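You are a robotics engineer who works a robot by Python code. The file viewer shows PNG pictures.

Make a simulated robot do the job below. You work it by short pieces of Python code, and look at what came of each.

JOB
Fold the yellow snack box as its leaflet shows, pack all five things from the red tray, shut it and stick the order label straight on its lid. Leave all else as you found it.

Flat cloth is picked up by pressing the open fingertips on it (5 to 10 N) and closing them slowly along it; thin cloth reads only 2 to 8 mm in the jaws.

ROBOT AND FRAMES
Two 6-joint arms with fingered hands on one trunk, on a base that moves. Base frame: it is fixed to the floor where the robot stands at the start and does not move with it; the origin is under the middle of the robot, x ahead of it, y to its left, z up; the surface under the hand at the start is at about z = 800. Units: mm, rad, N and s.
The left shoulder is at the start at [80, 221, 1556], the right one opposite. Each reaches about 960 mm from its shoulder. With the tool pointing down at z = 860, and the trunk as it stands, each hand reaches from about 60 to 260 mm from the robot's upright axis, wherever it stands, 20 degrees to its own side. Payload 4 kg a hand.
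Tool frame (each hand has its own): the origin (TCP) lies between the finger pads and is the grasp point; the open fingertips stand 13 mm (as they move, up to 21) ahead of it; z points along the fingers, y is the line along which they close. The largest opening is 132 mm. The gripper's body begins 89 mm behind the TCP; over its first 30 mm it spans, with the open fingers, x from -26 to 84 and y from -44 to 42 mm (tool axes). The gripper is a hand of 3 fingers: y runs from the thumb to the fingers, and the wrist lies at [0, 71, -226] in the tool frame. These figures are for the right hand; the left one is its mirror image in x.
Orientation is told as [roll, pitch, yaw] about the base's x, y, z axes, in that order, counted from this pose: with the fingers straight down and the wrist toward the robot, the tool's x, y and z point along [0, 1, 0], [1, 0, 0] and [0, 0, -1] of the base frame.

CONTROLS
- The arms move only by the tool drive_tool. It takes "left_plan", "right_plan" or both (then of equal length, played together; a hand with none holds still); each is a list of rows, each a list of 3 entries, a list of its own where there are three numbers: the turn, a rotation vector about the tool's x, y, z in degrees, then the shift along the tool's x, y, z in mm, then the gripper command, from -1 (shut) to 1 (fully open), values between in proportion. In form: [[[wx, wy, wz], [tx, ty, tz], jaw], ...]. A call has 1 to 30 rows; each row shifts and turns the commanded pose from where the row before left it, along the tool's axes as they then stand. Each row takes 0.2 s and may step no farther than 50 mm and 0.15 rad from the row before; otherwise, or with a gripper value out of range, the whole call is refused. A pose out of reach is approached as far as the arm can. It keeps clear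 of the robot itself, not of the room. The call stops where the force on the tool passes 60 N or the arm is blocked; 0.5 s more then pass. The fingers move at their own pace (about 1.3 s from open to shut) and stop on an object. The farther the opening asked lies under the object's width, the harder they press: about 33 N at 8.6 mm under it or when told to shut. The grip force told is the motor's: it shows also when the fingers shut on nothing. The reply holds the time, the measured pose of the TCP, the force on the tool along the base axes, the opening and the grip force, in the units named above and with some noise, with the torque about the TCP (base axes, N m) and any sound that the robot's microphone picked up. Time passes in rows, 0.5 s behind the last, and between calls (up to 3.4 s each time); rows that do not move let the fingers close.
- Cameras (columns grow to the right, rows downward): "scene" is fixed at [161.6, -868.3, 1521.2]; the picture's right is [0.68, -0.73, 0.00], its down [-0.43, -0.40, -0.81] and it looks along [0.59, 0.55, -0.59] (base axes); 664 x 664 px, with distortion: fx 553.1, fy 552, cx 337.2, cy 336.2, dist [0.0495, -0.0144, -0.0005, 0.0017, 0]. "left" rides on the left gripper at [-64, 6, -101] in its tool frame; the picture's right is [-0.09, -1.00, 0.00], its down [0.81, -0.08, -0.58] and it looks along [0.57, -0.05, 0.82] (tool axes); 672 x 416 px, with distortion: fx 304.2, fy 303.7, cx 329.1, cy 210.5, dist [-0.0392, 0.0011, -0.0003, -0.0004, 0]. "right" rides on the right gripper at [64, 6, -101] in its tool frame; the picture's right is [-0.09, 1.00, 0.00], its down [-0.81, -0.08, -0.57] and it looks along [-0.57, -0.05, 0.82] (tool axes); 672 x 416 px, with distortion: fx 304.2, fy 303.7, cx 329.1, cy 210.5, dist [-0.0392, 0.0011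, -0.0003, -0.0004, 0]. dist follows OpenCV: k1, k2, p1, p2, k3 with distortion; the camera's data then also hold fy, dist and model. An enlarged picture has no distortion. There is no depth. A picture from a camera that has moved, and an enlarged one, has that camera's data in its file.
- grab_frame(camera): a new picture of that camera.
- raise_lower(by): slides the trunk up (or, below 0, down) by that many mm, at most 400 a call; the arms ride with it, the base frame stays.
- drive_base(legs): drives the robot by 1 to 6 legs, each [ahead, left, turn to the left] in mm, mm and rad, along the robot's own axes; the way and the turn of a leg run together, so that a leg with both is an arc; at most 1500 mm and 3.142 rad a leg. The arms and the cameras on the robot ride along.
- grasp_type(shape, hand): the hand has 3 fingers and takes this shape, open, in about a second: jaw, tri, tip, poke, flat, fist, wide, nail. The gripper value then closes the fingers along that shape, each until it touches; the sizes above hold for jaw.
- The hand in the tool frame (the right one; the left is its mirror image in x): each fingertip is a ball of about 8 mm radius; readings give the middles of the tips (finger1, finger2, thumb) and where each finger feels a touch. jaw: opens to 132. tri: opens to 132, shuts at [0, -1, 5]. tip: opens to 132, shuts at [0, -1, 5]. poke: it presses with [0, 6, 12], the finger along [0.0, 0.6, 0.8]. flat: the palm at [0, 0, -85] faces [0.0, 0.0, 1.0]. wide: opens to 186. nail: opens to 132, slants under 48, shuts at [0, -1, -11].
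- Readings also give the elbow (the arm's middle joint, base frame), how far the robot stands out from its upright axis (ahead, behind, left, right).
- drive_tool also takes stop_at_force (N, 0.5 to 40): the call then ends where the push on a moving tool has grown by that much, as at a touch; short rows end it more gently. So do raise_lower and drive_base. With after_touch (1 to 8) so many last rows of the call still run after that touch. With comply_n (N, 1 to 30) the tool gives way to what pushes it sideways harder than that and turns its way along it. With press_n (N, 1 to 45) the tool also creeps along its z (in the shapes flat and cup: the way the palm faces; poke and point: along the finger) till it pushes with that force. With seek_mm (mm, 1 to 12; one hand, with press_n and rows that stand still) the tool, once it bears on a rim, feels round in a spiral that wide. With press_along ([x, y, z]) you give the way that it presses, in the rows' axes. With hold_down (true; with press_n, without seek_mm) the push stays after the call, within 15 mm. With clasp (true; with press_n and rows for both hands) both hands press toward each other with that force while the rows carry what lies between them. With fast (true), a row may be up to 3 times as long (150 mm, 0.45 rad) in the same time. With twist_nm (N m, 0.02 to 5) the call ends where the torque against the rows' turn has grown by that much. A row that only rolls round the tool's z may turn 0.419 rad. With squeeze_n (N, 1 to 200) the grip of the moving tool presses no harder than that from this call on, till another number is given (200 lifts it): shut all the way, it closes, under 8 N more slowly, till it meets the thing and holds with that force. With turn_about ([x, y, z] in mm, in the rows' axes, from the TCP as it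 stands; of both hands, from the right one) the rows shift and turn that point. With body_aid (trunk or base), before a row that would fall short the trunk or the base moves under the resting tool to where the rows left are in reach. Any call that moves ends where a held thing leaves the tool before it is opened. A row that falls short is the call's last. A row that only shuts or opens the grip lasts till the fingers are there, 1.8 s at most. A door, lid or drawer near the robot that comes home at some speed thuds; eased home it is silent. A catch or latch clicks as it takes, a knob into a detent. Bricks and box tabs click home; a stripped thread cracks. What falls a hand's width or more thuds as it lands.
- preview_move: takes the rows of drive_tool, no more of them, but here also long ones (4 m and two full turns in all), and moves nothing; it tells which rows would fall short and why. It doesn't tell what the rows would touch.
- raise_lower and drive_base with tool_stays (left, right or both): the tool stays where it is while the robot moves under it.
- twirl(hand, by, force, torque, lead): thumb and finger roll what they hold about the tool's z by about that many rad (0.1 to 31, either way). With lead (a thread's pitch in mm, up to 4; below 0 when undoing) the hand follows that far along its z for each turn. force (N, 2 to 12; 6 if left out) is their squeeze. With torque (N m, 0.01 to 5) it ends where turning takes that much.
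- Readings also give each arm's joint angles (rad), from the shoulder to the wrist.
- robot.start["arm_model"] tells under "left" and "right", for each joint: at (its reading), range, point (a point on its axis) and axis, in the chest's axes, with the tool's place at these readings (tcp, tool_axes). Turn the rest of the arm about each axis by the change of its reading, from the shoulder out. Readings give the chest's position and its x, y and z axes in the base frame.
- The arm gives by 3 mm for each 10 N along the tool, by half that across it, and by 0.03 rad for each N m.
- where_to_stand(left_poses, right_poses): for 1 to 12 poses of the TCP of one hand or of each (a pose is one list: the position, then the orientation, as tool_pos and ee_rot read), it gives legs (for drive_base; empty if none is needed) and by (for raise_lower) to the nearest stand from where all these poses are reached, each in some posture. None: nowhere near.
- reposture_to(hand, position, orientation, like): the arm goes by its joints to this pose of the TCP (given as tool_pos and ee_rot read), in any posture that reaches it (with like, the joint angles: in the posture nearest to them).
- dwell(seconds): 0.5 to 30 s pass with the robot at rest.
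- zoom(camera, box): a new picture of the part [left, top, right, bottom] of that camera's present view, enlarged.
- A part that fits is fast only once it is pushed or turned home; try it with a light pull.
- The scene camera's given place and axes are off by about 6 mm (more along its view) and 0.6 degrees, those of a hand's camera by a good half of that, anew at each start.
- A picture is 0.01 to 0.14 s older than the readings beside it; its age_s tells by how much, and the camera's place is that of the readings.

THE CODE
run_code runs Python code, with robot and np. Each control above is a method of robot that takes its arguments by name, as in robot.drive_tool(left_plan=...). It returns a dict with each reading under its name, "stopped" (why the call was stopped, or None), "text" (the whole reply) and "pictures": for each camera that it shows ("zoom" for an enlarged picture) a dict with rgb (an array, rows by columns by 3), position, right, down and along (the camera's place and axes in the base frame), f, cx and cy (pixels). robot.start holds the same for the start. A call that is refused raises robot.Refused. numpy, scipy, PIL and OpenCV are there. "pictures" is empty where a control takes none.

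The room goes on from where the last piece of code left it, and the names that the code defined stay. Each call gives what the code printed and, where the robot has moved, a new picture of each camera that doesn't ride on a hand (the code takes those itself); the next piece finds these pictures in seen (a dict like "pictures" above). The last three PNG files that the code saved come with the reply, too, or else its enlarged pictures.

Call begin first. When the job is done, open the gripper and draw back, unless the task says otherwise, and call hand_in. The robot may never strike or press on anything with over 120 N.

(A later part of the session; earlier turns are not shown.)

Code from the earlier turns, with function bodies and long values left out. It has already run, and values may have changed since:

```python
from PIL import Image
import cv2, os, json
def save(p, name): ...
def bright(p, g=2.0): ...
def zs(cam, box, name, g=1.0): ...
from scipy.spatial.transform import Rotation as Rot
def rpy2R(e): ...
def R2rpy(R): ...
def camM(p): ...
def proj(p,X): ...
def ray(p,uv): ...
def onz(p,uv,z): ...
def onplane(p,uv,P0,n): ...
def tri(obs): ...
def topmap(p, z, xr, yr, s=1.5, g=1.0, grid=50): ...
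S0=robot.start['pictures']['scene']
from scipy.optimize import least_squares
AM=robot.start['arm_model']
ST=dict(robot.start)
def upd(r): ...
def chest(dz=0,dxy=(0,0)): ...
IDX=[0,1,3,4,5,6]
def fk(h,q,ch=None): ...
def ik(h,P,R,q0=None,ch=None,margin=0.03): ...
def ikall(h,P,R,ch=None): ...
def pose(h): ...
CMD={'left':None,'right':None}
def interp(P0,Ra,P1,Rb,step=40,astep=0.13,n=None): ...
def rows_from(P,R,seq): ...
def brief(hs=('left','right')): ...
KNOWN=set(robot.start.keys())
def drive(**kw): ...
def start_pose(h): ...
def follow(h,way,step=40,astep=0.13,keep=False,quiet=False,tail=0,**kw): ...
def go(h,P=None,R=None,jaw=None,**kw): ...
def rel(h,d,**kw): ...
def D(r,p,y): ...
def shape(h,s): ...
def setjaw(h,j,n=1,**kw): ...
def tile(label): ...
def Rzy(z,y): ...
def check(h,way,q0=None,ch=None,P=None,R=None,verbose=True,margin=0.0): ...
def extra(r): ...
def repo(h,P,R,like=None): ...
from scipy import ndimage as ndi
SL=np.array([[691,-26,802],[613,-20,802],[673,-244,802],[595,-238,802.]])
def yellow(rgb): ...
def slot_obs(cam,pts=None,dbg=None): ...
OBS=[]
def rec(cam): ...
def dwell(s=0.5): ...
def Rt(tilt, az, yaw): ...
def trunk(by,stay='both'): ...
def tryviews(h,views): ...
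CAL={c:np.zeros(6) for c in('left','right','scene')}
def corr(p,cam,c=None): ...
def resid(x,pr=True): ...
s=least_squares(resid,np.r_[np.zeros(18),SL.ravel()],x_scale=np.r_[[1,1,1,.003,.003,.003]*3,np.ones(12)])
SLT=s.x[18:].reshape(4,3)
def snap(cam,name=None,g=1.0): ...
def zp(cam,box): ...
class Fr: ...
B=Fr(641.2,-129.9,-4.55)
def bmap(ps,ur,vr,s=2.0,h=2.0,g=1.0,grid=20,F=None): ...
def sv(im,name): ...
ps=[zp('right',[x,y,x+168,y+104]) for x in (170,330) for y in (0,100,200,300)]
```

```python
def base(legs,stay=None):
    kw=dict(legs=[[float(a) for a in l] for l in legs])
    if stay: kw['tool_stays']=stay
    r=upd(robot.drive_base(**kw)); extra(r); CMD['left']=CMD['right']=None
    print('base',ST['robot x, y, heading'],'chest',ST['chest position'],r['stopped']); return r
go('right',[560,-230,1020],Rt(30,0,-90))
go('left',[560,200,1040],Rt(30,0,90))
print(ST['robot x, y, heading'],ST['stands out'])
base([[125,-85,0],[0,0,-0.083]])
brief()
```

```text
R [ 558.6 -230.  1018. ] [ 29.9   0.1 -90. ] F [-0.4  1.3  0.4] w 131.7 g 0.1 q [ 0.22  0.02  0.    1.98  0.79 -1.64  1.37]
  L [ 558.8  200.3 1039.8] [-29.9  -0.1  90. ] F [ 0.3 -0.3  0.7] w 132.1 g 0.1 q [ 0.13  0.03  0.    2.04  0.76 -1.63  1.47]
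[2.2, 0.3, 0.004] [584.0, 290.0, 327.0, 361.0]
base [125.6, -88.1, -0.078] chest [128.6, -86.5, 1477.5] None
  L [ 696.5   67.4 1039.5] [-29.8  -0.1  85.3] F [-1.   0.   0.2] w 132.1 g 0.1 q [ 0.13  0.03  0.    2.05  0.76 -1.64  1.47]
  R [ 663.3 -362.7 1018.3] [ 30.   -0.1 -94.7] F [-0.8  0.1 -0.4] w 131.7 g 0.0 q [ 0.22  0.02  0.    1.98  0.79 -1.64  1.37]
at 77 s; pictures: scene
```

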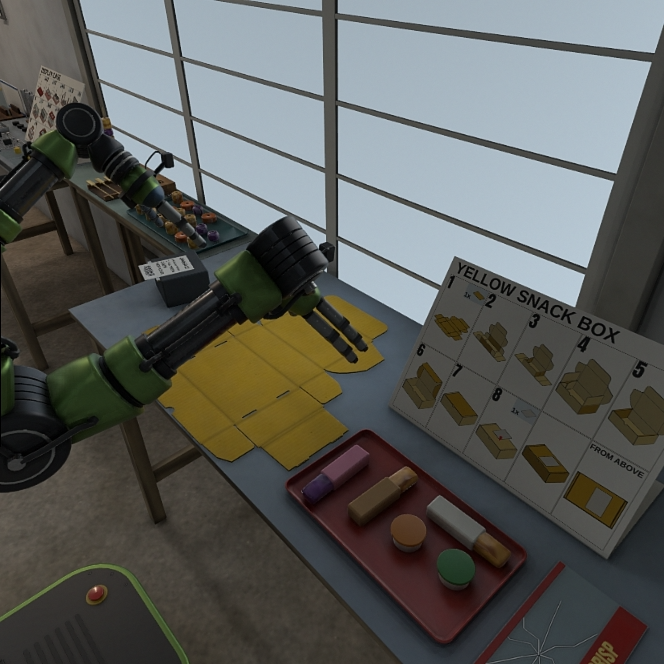

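```python
def _u(a): a=np.array(a,float); return a/np.linalg.norm(a)
def rv(a,t):
    a=_u(a); K=np.array([[0,-a[2],a[1]],[a[2],0,-a[0]],[-a[1],a[0],0]]); return np.eye(3)+np.sin(t)*K+(1-np.cos(t))*K@K
def sp1(a,u,v):
    u=u-a*(a@u); v=v-a*(a@v); return np.arctan2(a@np.cross(u,v),u@v)
def wrap(x): return (x+np.pi)%(2*np.pi)-np.pi
GEO={}
for h in AM:
    m=AM[h]; U,_,Vt=np.linalg.svd(np.array(m['tool_axes']).T)
    GEO[h]=dict(p=np.array(m['point']),a=[_u(a) if np.any(a) else None for a in m['axis']],at=np.array(m['at']),tcp=np.array(m['tcp']),T=U@Vt,rng=np.array(m['range']))
def aik(h,P,R,ch=None):
    g=GEO[h]; cp,cR=ch if ch is not None else chest(); p=g['p']; a=g['a']
    Pc=cR.T@(np.array(P)-cp); Rc=cR.T@R; Rall=Rc@g['T'].T
    W=Pc+Rall@(p[5]-g['tcp'])
    d0=sp1(a[0],p[5]-p[1],W-p[1]); Ra=rv(a[0],d0); W1=Ra.T@(W-p[1])
    e=p[3]-p[1]; f=p[5]-p[3]; L=np.linalg.norm(W1); le=np.linalg.norm(e); lf=np.linalg.norm(f)
    c=(L*L-le*le-lf*lf)/(2*le*lf)
    if abs(c)>1: return []
    d3=np.arccos(c)-sp1(a[3],e,f); R3=rv(a[3],d3); d1=sp1(a[1],e+R3@f,W1)
    Rw=(Ra@rv(a[1],d1)@R3).T@Rall; t=Rw@a[6]
    cur=sp1(a[5],a[4],a[6]); ang=np.arccos(np.clip(a[4]@t,-1,1)); out=[]
    for sg in(1,-1):
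        d5=sg*ang-cur; R5=rv(a[5],d5); d4=sp1(a[4],R5@a[6],t); R6=(rv(a[4],d4)@R5).T@Rw
        d6=sp1(a[6],a[5],R6@a[5]); out.append(wrap(g['at']+np.array([d0,d1,0,d3,d4,d5,d6])))
    return out
def marg(h,q):
    r=GEO[h]['rng']; mm=np.minimum(q-r[:,0],r[:,1]-q); mm[3]=min(q[3]-0.25,r[3,1]-q[3]); return mm[IDX].min()
print(aik('right',*pose('right')),ST['right_joint angles']); print(aik('left',*pose('left')),ST['left_joint angles'])
def Rb(tilt,az,yaw,F=None): return (F or B).R@Rt(tilt,az,yaw)
for dz in(60,0,-80):
  print('dz',dz)
  for tilt,az in((0,0),(25,0),(25,90),(25,180),(25,-90),(50,0),(50,90),(75,0),(75,90)):
    s=''
    for yaw in range(-180,180,15):
        qs=aik('right',B.w([0,-60,30]),Rb(tilt,az,yaw),chest(dz))
        k=[('A' if q[5]<0 else 'B') for q in qs if marg('right',q)>0.05]
        s+='%-3s'%(''.join(sorted(k)) or '.')
    print('%3d %4d '%(tilt,az),s)
print('         ',''.join('%-3d'%(abs(y)//15) for y in range(-180,180,15)))
```

```text
[array([ 0.22,  0.03,  0.  ,  1.97, -2.35,  1.64, -1.77]), array([ 0.22,  0.03,  0.  ,  1.97,  0.79, -1.64,  1.37])] [0.218, 0.024, 0.0, 1.984, 0.792, -1.637, 1.37]
[array([ 0.13,  0.04,  0.  ,  2.03, -2.38,  1.64, -1.67]), array([ 0.13,  0.04,  0.  ,  2.03,  0.76, -1.64,  1.47])] [0.134, 0.028, 0.0, 2.047, 0.759, -1.637, 1.471]
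dz 60
  0    0  AB .  A  AB AB AB AB AB AB AB AB AB .  .  .  A  AB AB AB AB AB AB AB AB 
 25    0  AB AB .  AB AB AB AB AB AB AB AB A  A  A  A  A  AB AB AB AB AB AB AB AB 
 25   90  B  AB AB AB AB AB AB AB AB AB .  .  .  A  A  A  A  A  A  A  A  A  A  A  
 25  180  A  .  A  AB AB .  .  .  .  .  .  .  .  .  .  .  .  .  .  .  .  AB AB A  
 25  -90  AB AB B  A  A  A  A  A  A  A  .  .  .  .  .  .  .  .  .  .  .  AB AB AB 
 50    0  AB AB B  B  AB AB AB AB AB AB A  A  A  A  AB AB A  A  A  A  AB AB AB AB 
 50   90  AB AB AB AB .  .  .  .  .  .  .  .  .  .  .  A  A  A  A  A  A  AB AB B  
 75    0  .  .  .  .  .  AB AB AB AB A  A  AB AB AB AB AB AB AB .  .  .  .  .  .  
 75   90  .  .  .  .  .  .  .  .  .  .  .  .  .  .  .  .  .  .  .  .  AB B  .  .  
dz 0
  0    0  A  .  A  AB AB AB AB AB AB AB AB .  .  .  .  .  AB AB AB AB AB AB AB AB 
 25    0  AB AB .  AB AB AB AB AB AB AB AB A  A  A  A  AB AB AB AB AB AB AB AB AB 
 25   90  .  AB AB AB AB AB AB AB AB AB AB .  .  .  .  A  A  A  A  A  A  A  A  A  
 25  180  A  .  A  AB AB AB AB AB .  .  .  .  .  .  .  .  .  .  .  AB AB AB AB A  
 25  -90  AB AB B  A  A  A  A  A  A  A  A  A  .  .  .  .  .  .  .  AB AB AB AB AB 
 50    0  AB AB AB B  AB AB AB AB AB AB A  A  A  A  AB A  A  A  AB AB AB AB AB AB 
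 50   90  AB AB AB AB AB AB AB .  .  .  .  .  AB AB AB A  A  A  A  A  A  AB AB B  
 75    0  AB AB B  B  B  AB AB AB A  AB A  A  AB AB AB AB AB AB AB AB A  A  A  AB 
 75   90  AB AB .  .  .  .  .  .  .  .  .  .  .  .  .  .  AB AB AB AB AB AB B  AB 
dz -80
  0    0  A  .  A  AB AB AB AB AB AB .  .  .  .  .  .  .  .  .  .  AB AB AB AB AB 
 25    0  AB AB .  A  AB AB AB AB AB AB AB A  .  .  .  .  .  AB AB AB AB AB AB AB 
 25   90  A  B  AB AB AB AB AB AB AB .  .  .  .  .  .  .  .  A  A  A  A  A  A  A  
 25  180  A  .  A  AB AB AB AB AB .  .  .  .  .  .  .  .  .  .  .  AB AB AB AB A  
 25  -90  AB AB B  A  A  A  A  A  A  .  .  .  .  .  .  .  .  .  .  AB AB AB AB AB 
 50    0  AB AB AB AB AB AB AB AB AB AB A  A  A  A  A  A  A  AB AB AB AB AB AB AB 
 50   90  B  AB AB AB AB AB AB AB .  .  .  .  .  .  .  .  A  A  A  A  A  A  AB AB 
 75    0  AB AB B  B  B  AB AB AB AB A  A  A  AB AB AB AB AB AB A  A  A  AB AB AB 
 75   90  AB AB AB AB AB AB .  .  .  .  .  .  .  .  .  AB AB AB AB AB AB AB AB B  
          12 11 10 9  8  7  6  5  4  3  2  1  0  1  2  3  4  5  6  7  8  9  10 11
at 77 s; pictures: none, as the robot has not moved
```

```python
def toolmap(h,x0,label,s=2.6):
    p=snap(h); P,R=pose(h)
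    ys=np.arange(-100,100,1/s); zs_=np.arange(-90,30,1/s)
    ZZ,YY=np.meshgrid(zs_,ys,indexing='ij'); XX=np.where(YY>0,12.0,0.0)*(1 if h=='right' else -1) if x0 is None else np.full(YY.shape,x0)
    Q=P+np.stack([XX.ravel(),YY.ravel(),ZZ.ravel()],1)@R.T
    uv=proj(p,Q).reshape(len(zs_),len(ys),2).astype(np.float32)
    im=cv2.remap(bright(p,1.3),uv[...,0],uv[...,1],cv2.INTER_CUBIC)
    for y in range(-100,100,20): im[::4,int((y+100)*s)]=(255,0,0); cv2.putText(im,str(y),(int((y+100)*s)+2,10),0,0.35,(255,255,255),1)
    for z in range(-80,30,20): im[int((z+90)*s),::4]=(255,0,0); cv2.putText(im,str(z),(2,int((z+90)*s)-2),0,0.35,(255,255,255),1)
    for t in ST[h+'_fingertips']: cv2.circle(im,(int((t[1]+100)*s),int((t[2]+90)*s)),int(8*s),(0,255,0),1)
    cv2.putText(im,label,(200,30),0,0.6,(255,0,255),2); print(label,ST[h+'_width'],ST[h+'_fingertips'])
    return im
go('right',[660,-200,1000],Rb(35,0,-90))
T=[]
for j in (1,0.3,-0.3,-0.7,-0.93):
    setjaw('right',j); T.append(toolmap('right',None,'jaw %.2f'%j))
setjaw('right',1); shape('right','flat'); dwell(1); T.append(toolmap('right',None,'flat'))
shape('right','jaw'); shape('right','poke'); dwell(1); T.append(toolmap('right',None,'poke'))
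shape('right','jaw'); shape('right','nail'); setjaw('right',-0.3); T.append(toolmap('right',None,'nail -0.3'))
sv(np.vstack([np.hstack(T[i:i+2]) for i in (0,2,4,6)]),'a.png')
p=zp('right',[190,110,520,320]); sv(bright(p,1.5),'b.png')
```

```text
R [ 660.8 -200.3 1001.4] [ 34.9  -0.1 -94.4] F [-0.8  0.   0.6] w 131.7 g 0.0 q [-0.24 -0.08  0.    2.01  0.58 -1.25  1.59]
jaw 1.00 131.7 [[12.1, 74.1, 5.1], [-11.9, 73.2, 4.6], [-0.9, -73.9, 4.5]]
jaw 0.30 84.5 [[11.9, 49.5, 4.8], [-12.1, 49.5, 5.0], [0.2, -50.6, 3.9]]
jaw -0.30 45.9 [[12.2, 31.1, 6.1], [-11.4, 31.4, 5.6], [-0.1, -32.5, 3.9]]
jaw -0.70 18.9 [[11.9, 16.3, 5.4], [-11.5, 16.7, 5.1], [-0.3, -17.6, 3.9]]
jaw -0.93 3.9 [[12.3, 7.8, 3.9], [-12.2, 7.5, 4.4], [-0.2, -9.5, 3.3]]
flat 0.0 [[12.0, 26.1, 16.0], [-12.4, 26.1, 16.2], [0.6, 23.9, 0.0]]
poke 0.0 [[12.5, 11.7, -21.8], [-11.9, 14.3, -20.5], [0.0, 25.2, -13.4]]
nail -0.3 45.9 [[11.6, 30.9, -10.5], [-11.9, 31.0, -10.3], [0.8, -32.7, -12.2]]
at 95 s; pictures: scene, a.png, b.png
```

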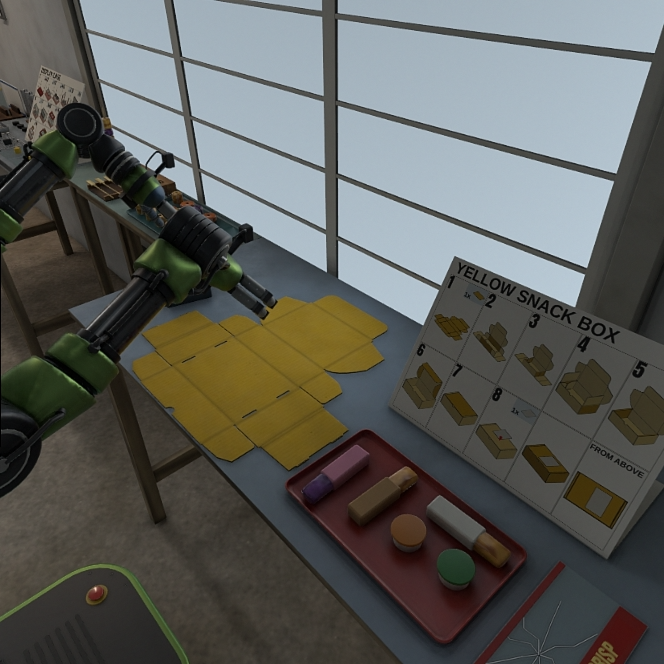

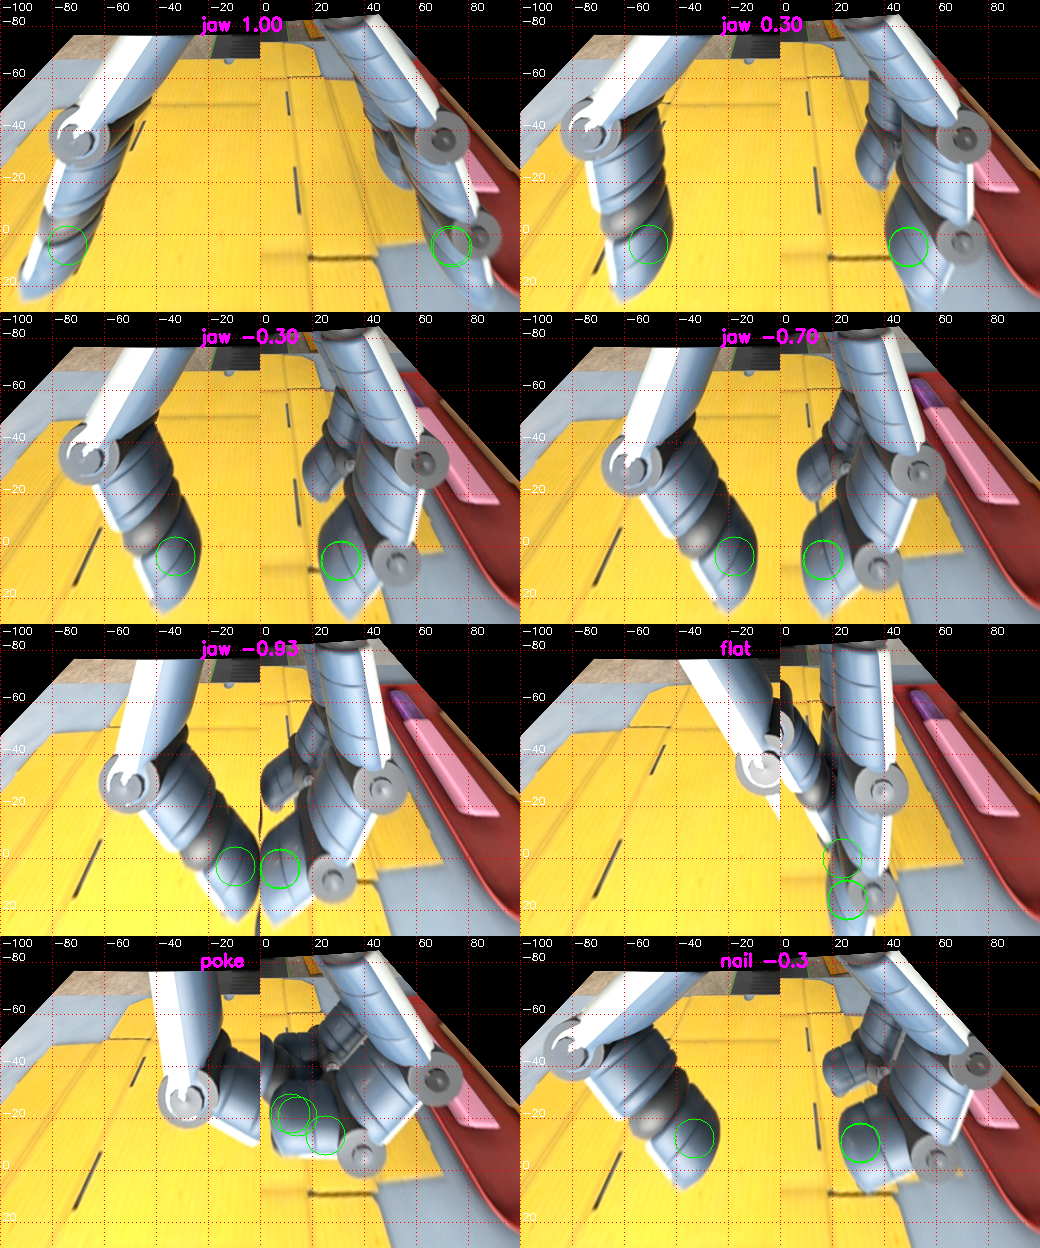

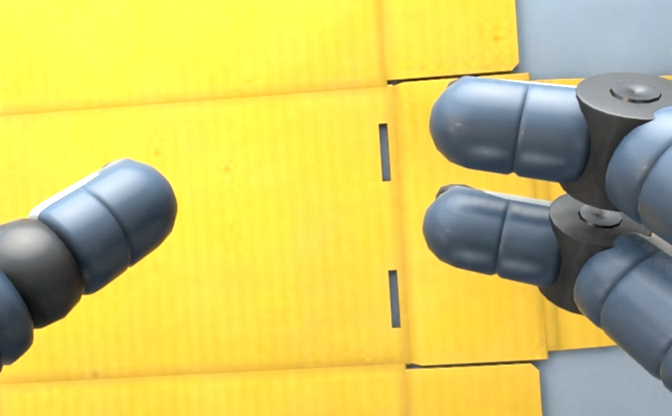

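```python
def track(h,way,q0=None,ch=None,P=None,R=None):
    if P is None: P,R=pose(h)
    q=np.array(ST[h+'_joint angles'] if q0 is None else q0); mm=9; mdq=0; qs=[]
    for w in way:
        P1=P if w[0] is None else np.array(w[0],float); R1=R if len(w)<2 or w[1] is None else w[1]
        for a,b in interp(P,R,P1,R1,20,0.07):
            s=aik(h,a,b,ch)
            if not s: return -9,9,qs
            q1=min(s,key=lambda x:np.abs(x-q).max()); mdq=max(mdq,np.abs(q1-q).max()); q=q1; mm=min(mm,marg(h,q))
        qs.append(q); P,R=P1,R1
    return mm,mdq,qs
def mv(h,way,force=False,**kw):
    P,R=start_pose(h); mm,mdq,qs=track(h,way,P=P,R=R)
    if (mm<0.03 or mdq>0.6) and not force:
        raise RuntimeError('path not ok: margin %.2f dq %.2f %s'%(mm,mdq,np.round(qs,2)))
    return follow(h,way,**kw)
Pt=np.array([620,-250,1000.]); rr=_u(Pt-np.array(S0['position']))
for sg in(1,-1):
    for a in range(0,360,15):
        x=sg*rr; z0=_u(np.array([0,0,-1.])+rr*rr[2]); z=rv(rr,np.radians(a))@z0; R=np.array([x,np.cross(z,x),z]).T
        mm,mdq,qs=track('right',[(Pt,R)])
        if mm>0.05 and mdq<0.5: print(sg,a,np.round(z,2),round(mm,2),np.round(qs[-1],2))
```

```text
1 195 [0.53 0.28 0.8 ] 0.12 [-0.26  0.06  0.    0.71 -2.74 -1.36  2.14]
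1 210 [0.69 0.09 0.72] 0.55 [-0.46 -0.08  0.    1.01 -2.3  -1.2   1.84]
1 225 [ 0.8  -0.1   0.59] 0.55 [-0.62 -0.14  0.    1.23 -1.85 -1.22  1.52]
1 240 [ 0.86 -0.29  0.41] 0.55 [-0.73 -0.15  0.    1.4  -1.49 -1.35  1.27]
1 255 [ 0.86 -0.46  0.21] 0.45 [-0.78 -0.12  0.    1.52 -1.21 -1.53  1.09]
1 270 [ 0.8 -0.6  0. ] 0.27 [-0.77 -0.05  0.    1.6  -1.   -1.73  0.97]
1 285 [ 0.69 -0.69 -0.21] 0.08 [-0.73  0.04  0.    1.64 -0.81 -1.93  0.89]
-1 225 [ 0.8  -0.1   0.59] 0.09 [-0.2   0.13  0.    0.57  2.77 -1.92 -1.01]
at 95 s; pictures: none, as the robot has not moved
```

```python
x=rr; z0=_u(np.array([0,0,-1.])+rr*rr[2]); z=rv(rr,np.radians(270))@z0; Rside=np.array([x,np.cross(z,x),z]).T
mv('left',[([640,180,1060],None)])
mv('right',[(np.array([620,-250,1020.]),Rside)])
def sidemap(h,label,s=3.0,cam='scene',yr=(-100,100),zr=(-130,30)):
    P,R=pose(h); p=snap(cam); c=P+R@np.array([0,np.mean(yr),np.mean(zr)]); uv=proj(p,c)[0]; hw=0.62*max(np.ptp(yr),np.ptp(zr))*p['f']/np.linalg.norm(c-p['position'])*1.3
    p=zp(cam,[uv[0]-hw,uv[1]-hw,uv[0]+hw,uv[1]+hw])
    ys=np.arange(yr[0],yr[1],1/s); zs_=np.arange(zr[0],zr[1],1/s)
    ZZ,YY=np.meshgrid(zs_,ys,indexing='ij')
    Q=P+np.stack([0*YY.ravel(),YY.ravel(),ZZ.ravel()],1)@R.T
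    uv=proj(p,Q).reshape(len(zs_),len(ys),2).astype(np.float32)
    im=cv2.remap(bright(p,2.0),uv[...,0],uv[...,1],cv2.INTER_CUBIC)
    for y in range(yr[0],yr[1],20): im[::4,int((y-yr[0])*s)]=(255,0,0); cv2.putText(im,str(y),(int((y-yr[0])*s)+2,10),0,0.35,(255,255,255),1)
    for z in range(zr[0]+10,zr[1],20): im[int((z-zr[0])*s),::4]=(255,0,0); cv2.putText(im,str(z),(2,int((z-zr[0])*s)-2),0,0.35,(255,255,255),1)
    for t in ST[h+'_fingertips']: cv2.circle(im,(int((t[1]-yr[0])*s),int((t[2]-zr[0])*s)),int(8*s),(0,255,0),1)
    cv2.putText(im,label,(200,30),0,0.6,(255,0,255),2); return im
dwell()
T=[sidemap('right','nail -0.3')]
big=sidemap('right','nail',s=8,yr=(-60,60),zr=(-50,10)); sv(big,'b.png')
shape('right','jaw')
for j in (1,0.0,-0.6,-0.95):
    setjaw('right',j); T.append(sidemap('right','jaw %.2f'%j))
setjaw('right',1); shape('right','flat'); dwell(1); T.append(sidemap('right','flat'))
sv(np.vstack([np.hstack(T[i:i+2]) for i in (0,2,4)]),'a.png')
```

```text
L [ 640.9  181.3 1061.1] [-29.8  -0.1  85.3] F [-0.1  0.2  0.1] w 132.1 g 0.1 q [ 0.49 -0.02  0.    2.17  0.91 -1.91  1.32]
  R [ 620.  -248.2 1019.2] [-90.5 -56.   53.5] F [ 0.  -0.1 -0.1] w 46.0 g 0.1 q [-0.78 -0.06  0.    1.67 -1.01 -1.77  0.93]
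at 110 s; pictures: scene, b.png, a.png
```

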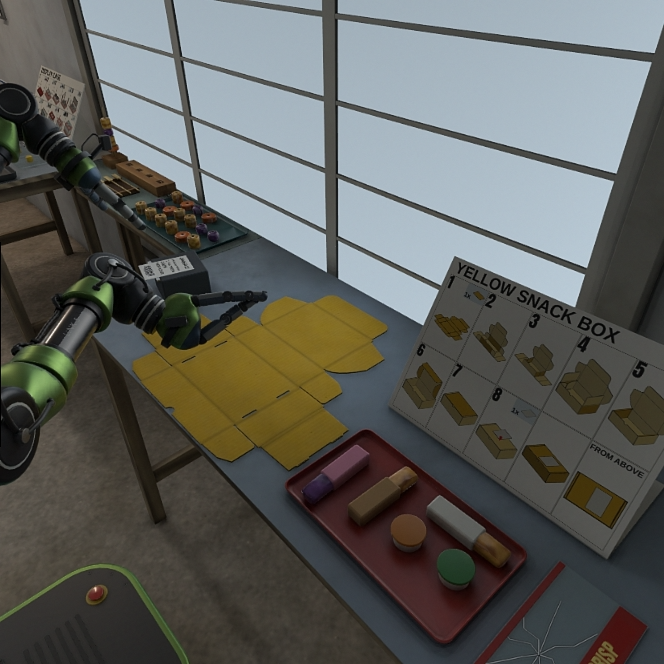

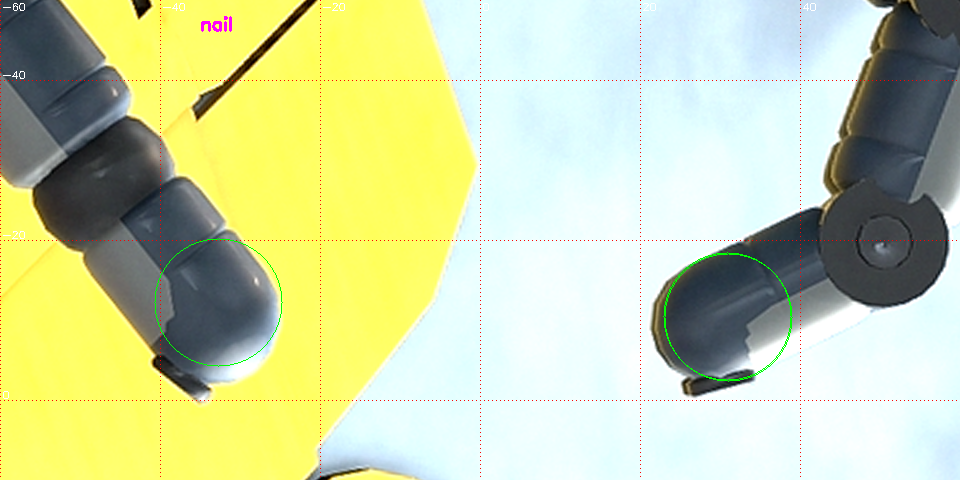

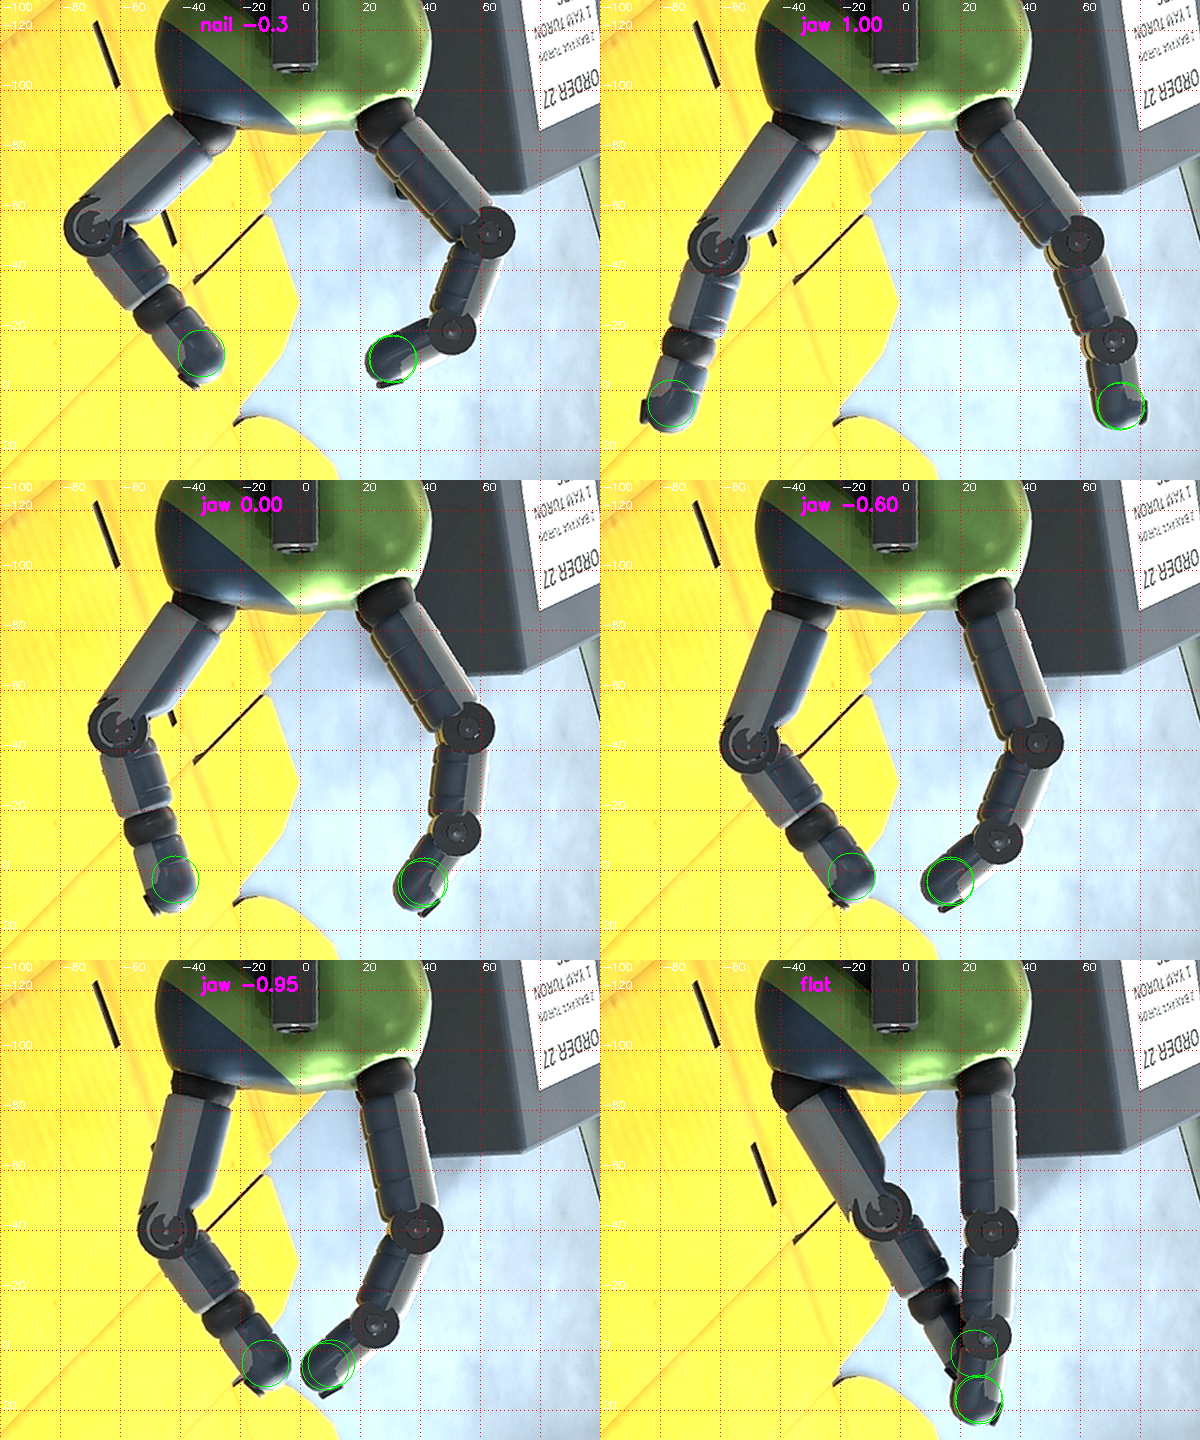

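```python
shape('right','jaw')
mv('right',[(B.w([-60,-260,200]),Rb(40,0,-90))])
mv('left',[(B.w([10,40,160]),Rb(0,0,90)),(B.w([10,0,40]),None)])
dwell()
r=mv('left',[(B.w([10,0,8]),None)],step=3,stop_at_force=2)
print(r['text'])
snap('left','a.png',1.3)
```

```text
R [ 562.4 -385.3  998.1] [ 39.8   0.2 -94.3] F [-0.4 -1.2 -0.6] w 132.0 g 0.1 q [ 0.45 -0.31  0.    2.18  0.92 -1.59  1.01]
  L [ 650.6 -130.1  838.7] [ 0.2 -0.1 85.7] F [ 0.2 -0.2 -0.5] w 132.1 g 0.1 q [-0.33  0.25  0.    1.26  0.68 -1.31  1.79]
  ! left_touch: [[-11.3, 73.6, 12.8], [11.9, 74.2, 12.2], [0.2, -75.0, 10.8]]
  ! stopped in row 10 (left hand): the force on the tool changed by as much as was asked; the commanded pose now lies on the row's line, as far along as the tool got
  STOP stopped in row 10 (left hand): the force on the tool changed by as much as was asked; the commanded pose now lies on the row's line, as far along as the tool got
  L [ 651.  -132.7  815.4] [ 0.1 -0.1 85.7] F [-0.7 -0.6  2.3] w 132.2 g 0.0 q [-0.33  0.27  0.    1.17  0.69 -1.25  1.74]
time_s: 121.0
left_tool_pos: [651.0, -132.7, 815.4]
left_ee_rot: [0.001, -0.002, 1.496]
left_force: [-0.7, -0.6, 2.3]
left_wrist_torque: [0.04, -0.01, 0.0]
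left_width: 132.2
left_finger_force: 0.0
left_shape: jaw
left_fingertips: [[-12.2, 73.4, 4.8], [11.9, 74.2, 5.1], [0.8, -75.5, 3.9]]
left_touch: [[-11.3, 73.6, 12.8], [11.9, 74.2, 12.2], [0.2, -75.0, 10.8]]
left_joint angles: [-0.328, 0.267, 0.0, 1.166, 0.693, -1.25, 1.742]
left_elbow: [348.9, 69.2, 1130.5]
right_tool_pos: [563.0, -386.5, 997.4]
right_ee_rot: [0.693, 0.003, -1.646]
right_force: [-0.1, 0.1, -0.6]
right_wrist_torque: [-0.01, 0.0, -0.01]
right_width: 132.0
right_finger_force: 0.1
right_shape: jaw
right_fingertips: [[12.1, 73.5, 5.5], [-12.9, 73.4, 4.1], [0.0, -75.3, 4.3]]
right_joint angles: [0.449, -0.314, 0.0, 2.178, 0.916, -1.588, 1.009]
right_elbow: [120.8, -274.6, 1110.3]
left joints allow a turn about the tool's z of: [5.061, -0.873]
trunk travel left (down, up): [-731.0, 109.0]
robot x, y, heading: [125.5, -88.1, -0.078]
stands out: [616.0, 290.0, 311.0, 400.0]
chest position: [128.4, -88.0, 1477.7]
chest axes: [[0.9966, -0.0818, -0.0019], [0.0818, 0.9967, 0.0005], [0.0018, -0.0007, 1.0]]
stopped in row 10 (left hand): the force on the tool changed by as much as was asked; the commanded pose now lies on the row's line, as far along as the tool got
at 121 s; pictures: scene, a.png
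```

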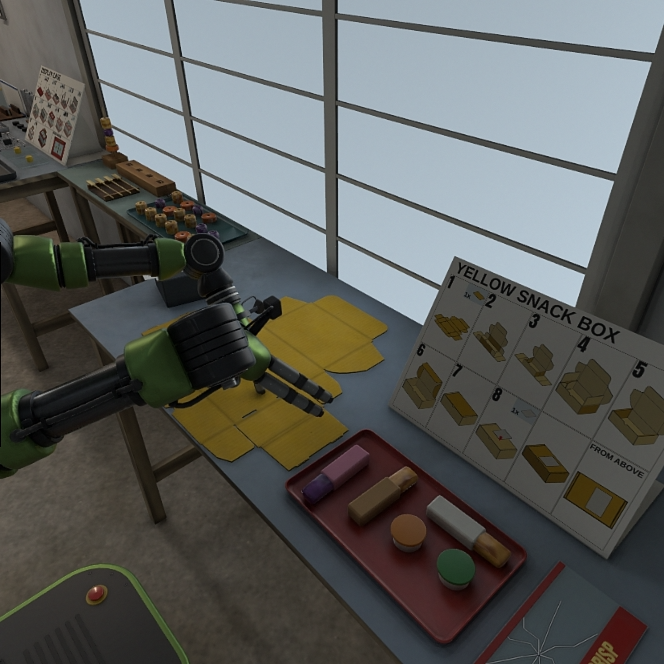

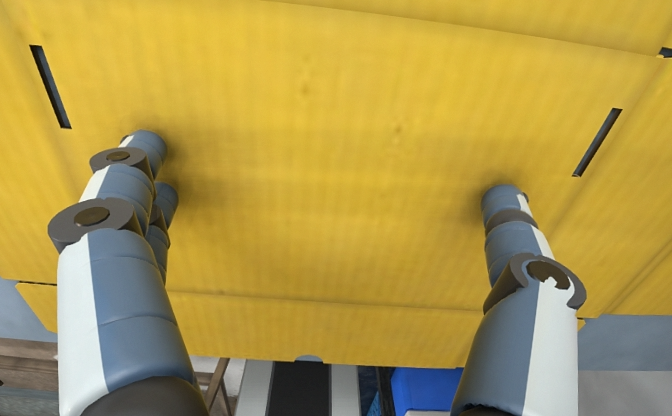

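```python
def resid2(x):
    return np.r_[resid(x),(x[18:].reshape(4,3)[:,2].mean()-802.4)/0.2]
s=least_squares(resid2,s.x,x_scale=np.r_[[1,1,1,.003,.003,.003]*3,np.ones(12)])
for i,c in enumerate(('left','right','scene')):
    CAL[c]=s.x[6*i:6*i+6].copy(); print(c,CAL[c][:3],np.degrees(CAL[c][3:]))
SLT=s.x[18:].reshape(4,3); print(SLT, np.sqrt(np.mean(s.fun**2))*0.6)
c0=SLT.mean(0); B=Fr(c0[0],c0[1],-4.5,800.0); TB=Fr(c0[0],c0[1],-4.5,800.0)   # TB: table frame, edge at u=-148
def extra(r):
    for l in r['text'].split('\n'):
        k=l.split(':')[0]
        if k not in KNOWN and l.strip() and 'joints allow' not in l and 'mean force' not in l and not l.startswith('stopped in row'): print('  !',l)
setjaw('left',1.0,n=5,press_n=6); brief(['left'])
r=rel('left',B.R@np.array([-100,0,0]),step=8,press_n=6,tail=2)
snap('left','a.png',1.3)
pr=snap('right','b.png')
```

```text
Traceback (most recent call last):
  File "code22", line 4, in <module>
    s=least_squares(resid2,s.x,x_scale=np.r_[[1,1,1,.003,.003,.003]*3,np.ones(12)])
                           ^^^
AttributeError: 'str' object has no attribute 'x'
at 121 s; pictures: none, as the robot has not moved
```

```python
sol=least_squares(resid2,np.r_[CAL['left'],CAL['right'],CAL['scene'],SLT.ravel()],x_scale=np.r_[[1,1,1,.003,.003,.003]*3,np.ones(12)])
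for i,c in enumerate(('left','right','scene')):
    CAL[c]=sol.x[6*i:6*i+6].copy(); print(c,CAL[c][:3],np.degrees(CAL[c][3:]))
SLT=sol.x[18:].reshape(4,3); print(SLT, np.sqrt(np.mean(sol.fun**2))*0.6)
c0=SLT.mean(0); B=Fr(c0[0],c0[1],-4.5,800.0); TB=Fr(c0[0],c0[1],-4.5,800.0)   # TB: table frame, edge at u=-148
def extra(r):
    for l in r['text'].split('\n'):
        k=l.split(':')[0]
        if k not in KNOWN and l.strip() and 'joints allow' not in l and 'mean force' not in l and not l.startswith('stopped in row'): print('  !',l)
setjaw('left',1.0,n=5,press_n=6); brief(['left'])
r=rel('left',B.R@np.array([-100,0,0]),step=8,press_n=6,tail=2)
snap('left','a.png',1.3)
pr=snap('right','b.png')
```

```text
left [-2.06 -0.86 -4.5 ] [0.42 0.01 0.1 ]
right [-2.6   2.18 -0.15] [0.07 0.   0.2 ]
scene [-1.98 -3.17  0.54] [-0.16  0.31 -0.01]
[[ 688.85  -23.58  802.06]
 [ 610.71  -17.49  802.07]
 [ 671.23 -242.78  802.03]
 [ 592.9  -236.51  802.04]] 0.48953340378516813
  ! left_touch: [[-11.7, 73.8, 12.2], [12.5, 74.6, 12.6], [-0.8, -74.8, 12.4]]
  L [ 651.2 -132.5  814.7] [-0.1  0.1 85.7] F [-1.3 -0.4  5.9] w 132.2 g 0.1 q [-0.33  0.27  0.    1.16  0.7  -1.24  1.74]
  ! left_touch: [[-11.1, 73.7, 12.2], [12.0, 73.2, 11.9], [-0.1, -74.7, 12.8]]
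  L [ 552.1 -125.2  815.5] [-0.5  0.  85.7] F [2.3 0.2 5.8] w 131.3 g 0.2 q [-0.42  0.    0.    1.5   0.66 -1.24  1.85]
at 126 s; pictures: scene, a.png, b.png
```

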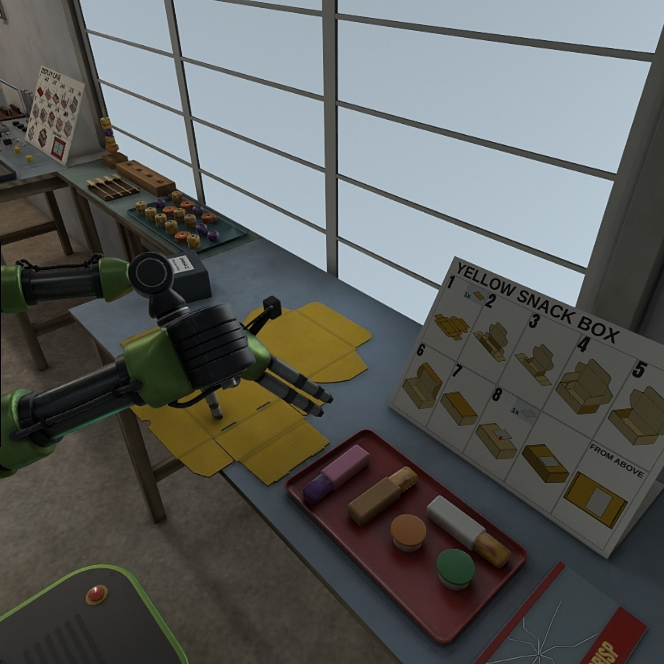

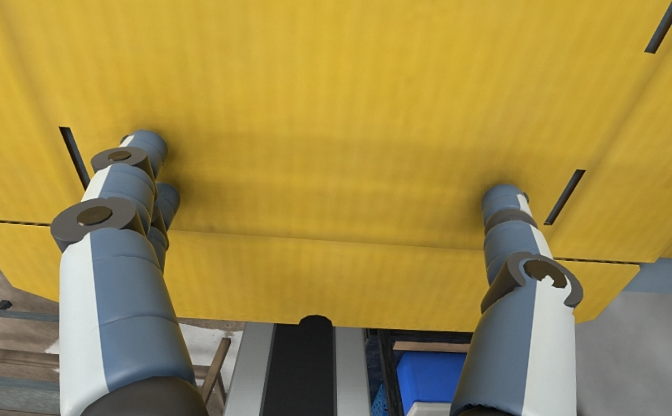

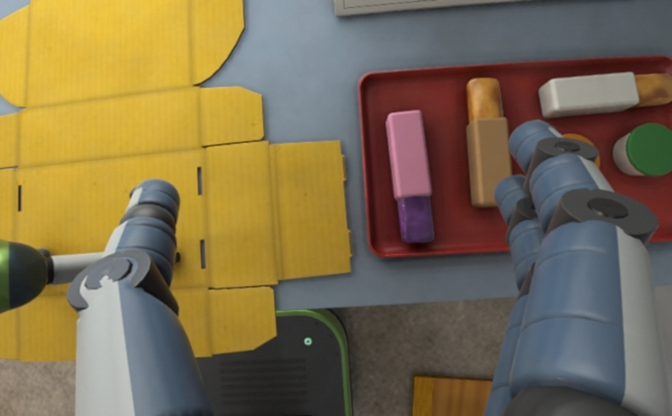

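```python
TH=2.5
def mir(poly,su=1,sv_=1): return [(su*a,sv_*b) for a,b in poly]
ear=[(77.5,113.5),(77.5,180),(81.5,183.5),(128.5,183.5),(141,158.5),(144,113.5)]
PAN={'base':(None,None,None,[(-75,-116.5),(75,-116.5),(75,116.5),(-75,116.5)]),
 'F':('base',(-75,0),(0,1,0),[(-75,-113.5),(-146.5,-113.5),(-146.5,-11),(-138,-6),(-136,0),(-138,6),(-146.5,11),(-146.5,113.5),(-75,113.5)]),
 'K':('base',(75,0),(0,-1,0),[(75,-113.5),(146.5,-113.5),(146.5,113.5),(75,113.5)]),
 'lid':('K',(146.5,0),(0,-1,0),[(146.5,-105.5),(291,-105.5),(291,105.5),(146.5,105.5)]),
 'tuck':('lid',(291,0),(0,-1,0),[(291,-100.5),(334,-100.5),(349,-94),(356,-79),(356,79),(349,94),(334,100.5),(291,100.5)])}
wing=[(149,105.5),(150.5,115),(155.5,126),(164,136.5),(176,147),(191.5,157.5),(210,167.5),(262,167.5),(284,105.5)]
for nm,sg in(('L',1),('R',-1)):
    ax=(sg,0,0)
    PAN['eF'+nm]=('F',(0,113.5*sg),ax,mir(ear,-1,sg)); PAN['eK'+nm]=('K',(0,113.5*sg),ax,mir(ear,1,sg))
    PAN['S'+nm]=('base',(0,116.5*sg),ax,mir([(-76,116.5),(-76,188.5),(76,188.5),(76,116.5)],1,sg))
    PAN['T'+nm]=('S'+nm,(0,188.5*sg),ax,mir([(-72,188.5),(-72,194.5),(72,194.5),(72,188.5)],1,sg))
    PAN['I'+nm]=('T'+nm,(0,194.5*sg),ax,mir([(-72,194.5),(-68.5,265),(-52,265),(-50,268),(-28,268),(-26,265),(26,265),(28,268),(50,268),(52,265),(68.5,265),(72,194.5)],1,sg))
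    PAN['w'+nm]=('lid',(0,105.5*sg),ax,mir(wing,1,sg))
ANG={k:0.0 for k in PAN}
def pT(k,A=None):
    A=A or ANG; par,hp,ax,_=PAN[k]
    if par is None: return np.eye(3),np.zeros(3)
    R,t=pT(par,A); Rk=rv(ax,np.radians(A[k])); p=np.array([hp[0],hp[1],TH/2]); return R@Rk,R@(p-Rk@p)+t
def pp(k,uv,off=0.0,A=None,F=None):
    """world point of flat coords uv on panel k; off>0 is the inner (upper) face"""
    R,t=pT(k,A); uv=np.atleast_2d(np.array(uv,float)); X=np.c_[uv,np.full(len(uv),TH/2+off)]@R.T+t
    return (F or B).w(X)
SLOTS=[[(su*24,sg*107.8),(su*54.6,sg*107.8),(su*54.6,sg*112.2),(su*24,sg*112.2)] for su in(1,-1) for sg in(1,-1)]
def overlay(p,g=1.4,A=None,F=None,keys=None,scale=1):
    im=bright(p,g).copy()
    if scale!=1: im=cv2.resize(im,None,fx=scale,fy=scale,interpolation=cv2.INTER_CUBIC)
    def dr(X,col):
        X=np.vstack([np.linspace(X[i],X[(i+1)%len(X)],6) for i in range(len(X))])
        c=(X-p['position'])@p['along']
        if c.min()<15: return
        uv=(proj(p,X)+0.5)*scale-0.5
        if np.abs(uv).max()>2e4: return
        cv2.polylines(im,[np.round(uv*8).astype(np.int32)],False,col,1,cv2.LINE_AA,3)
    for k in (keys or PAN): dr(pp(k,PAN[k][3],TH/2,A,F),(255,0,0) if k[0] in 'ew' else (0,0,255))
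    for s_ in SLOTS: dr(pp('base',s_,TH/2,A,F),(0,255,0))
    return im
def fit_flat(ps,F0,keys=None):
    # match the yellow outline to the model's free edges
    pts=[]
    for k in (keys or PAN):
        poly=np.array(PAN[k][3],float)
        for i in range(len(poly)):
            a,b=poly[i],poly[(i+1)%len(poly)]; n=max(1,int(np.linalg.norm(b-a)/6))
            pts+=[(k,a+(b-a)*(j+.5)/n) for j in range(n)]
    return pts
def findslots(cam,F,show=False):
    p=snap(cam); out=[]
    for s_ in SLOTS:
        cb=np.mean(s_,0); X=pp('base',cb,TH/2,F=F)[0]; H,W=p['rgb'].shape[:2]
        if (X-p['position'])@p['along']<20: continue
        uv=proj(p,X)[0]; hw=max(42*p['f']/np.linalg.norm(X-p['position']),20)
        if not(10<uv[0]<W-10 and 10<uv[1]<H-10): continue
        z=zp(cam,[max(0,uv[0]-hw),max(0,uv[1]-hw),min(W,uv[0]+hw),min(H,uv[1]+hw)])
        a=np.asarray(z['rgb']).astype(float); d=cv2.GaussianBlur((a[...,0]-a[...,2])/(a[...,0]+20),(0,0),1.5)
        m=d<0.5*np.percentile(d,70); lab,n=ndi.label(m)
        for k in range(1,n+1):
            yy,xx=np.nonzero(lab==k)
            if len(yy)<100 or yy.min()==0 or xx.min()==0 or yy.max()==m.shape[0]-1 or xx.max()==m.shape[1]-1: continue
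            Q=onz(z,np.c_[xx,yy][::3],802.4); q=F.b(Q); c=Q.mean(0)
            if 27<np.ptp(q[:,0])<35 and np.ptp(q[:,1])<11 and np.linalg.norm(c-X)<25: out.append((cb,c[:2]))
    return out
def fitB(obs,F0):
    f=lambda x:np.r_[np.concatenate([Fr(x[0],x[1],x[2],800).w([a[0],a[1],0])[:2]-b for a,b in obs]),(x[2]-F0.yaw)*0.05]
    so=least_squares(f,[F0.o[0],F0.o[1],F0.yaw]); F=Fr(*so.x,800.0); print('n',len(obs),F,'in table frame',TB.b(F.o)[:2],'res',np.abs(so.fun).max().round(1)); return F
o=TB.w([-48,0,0]); B=Fr(o[0],o[1],-4.5,800)
B=fitB(findslots('right',B)+findslots('left',B),B)
sv(overlay(snap('right'),1.1,scale=1.6),'a.png')
```

```text
n 4 Fr(590.7,-127.2,-3.39) in table frame [-50.25  -1.09] res 2.6
at 126 s; pictures: a.png
```

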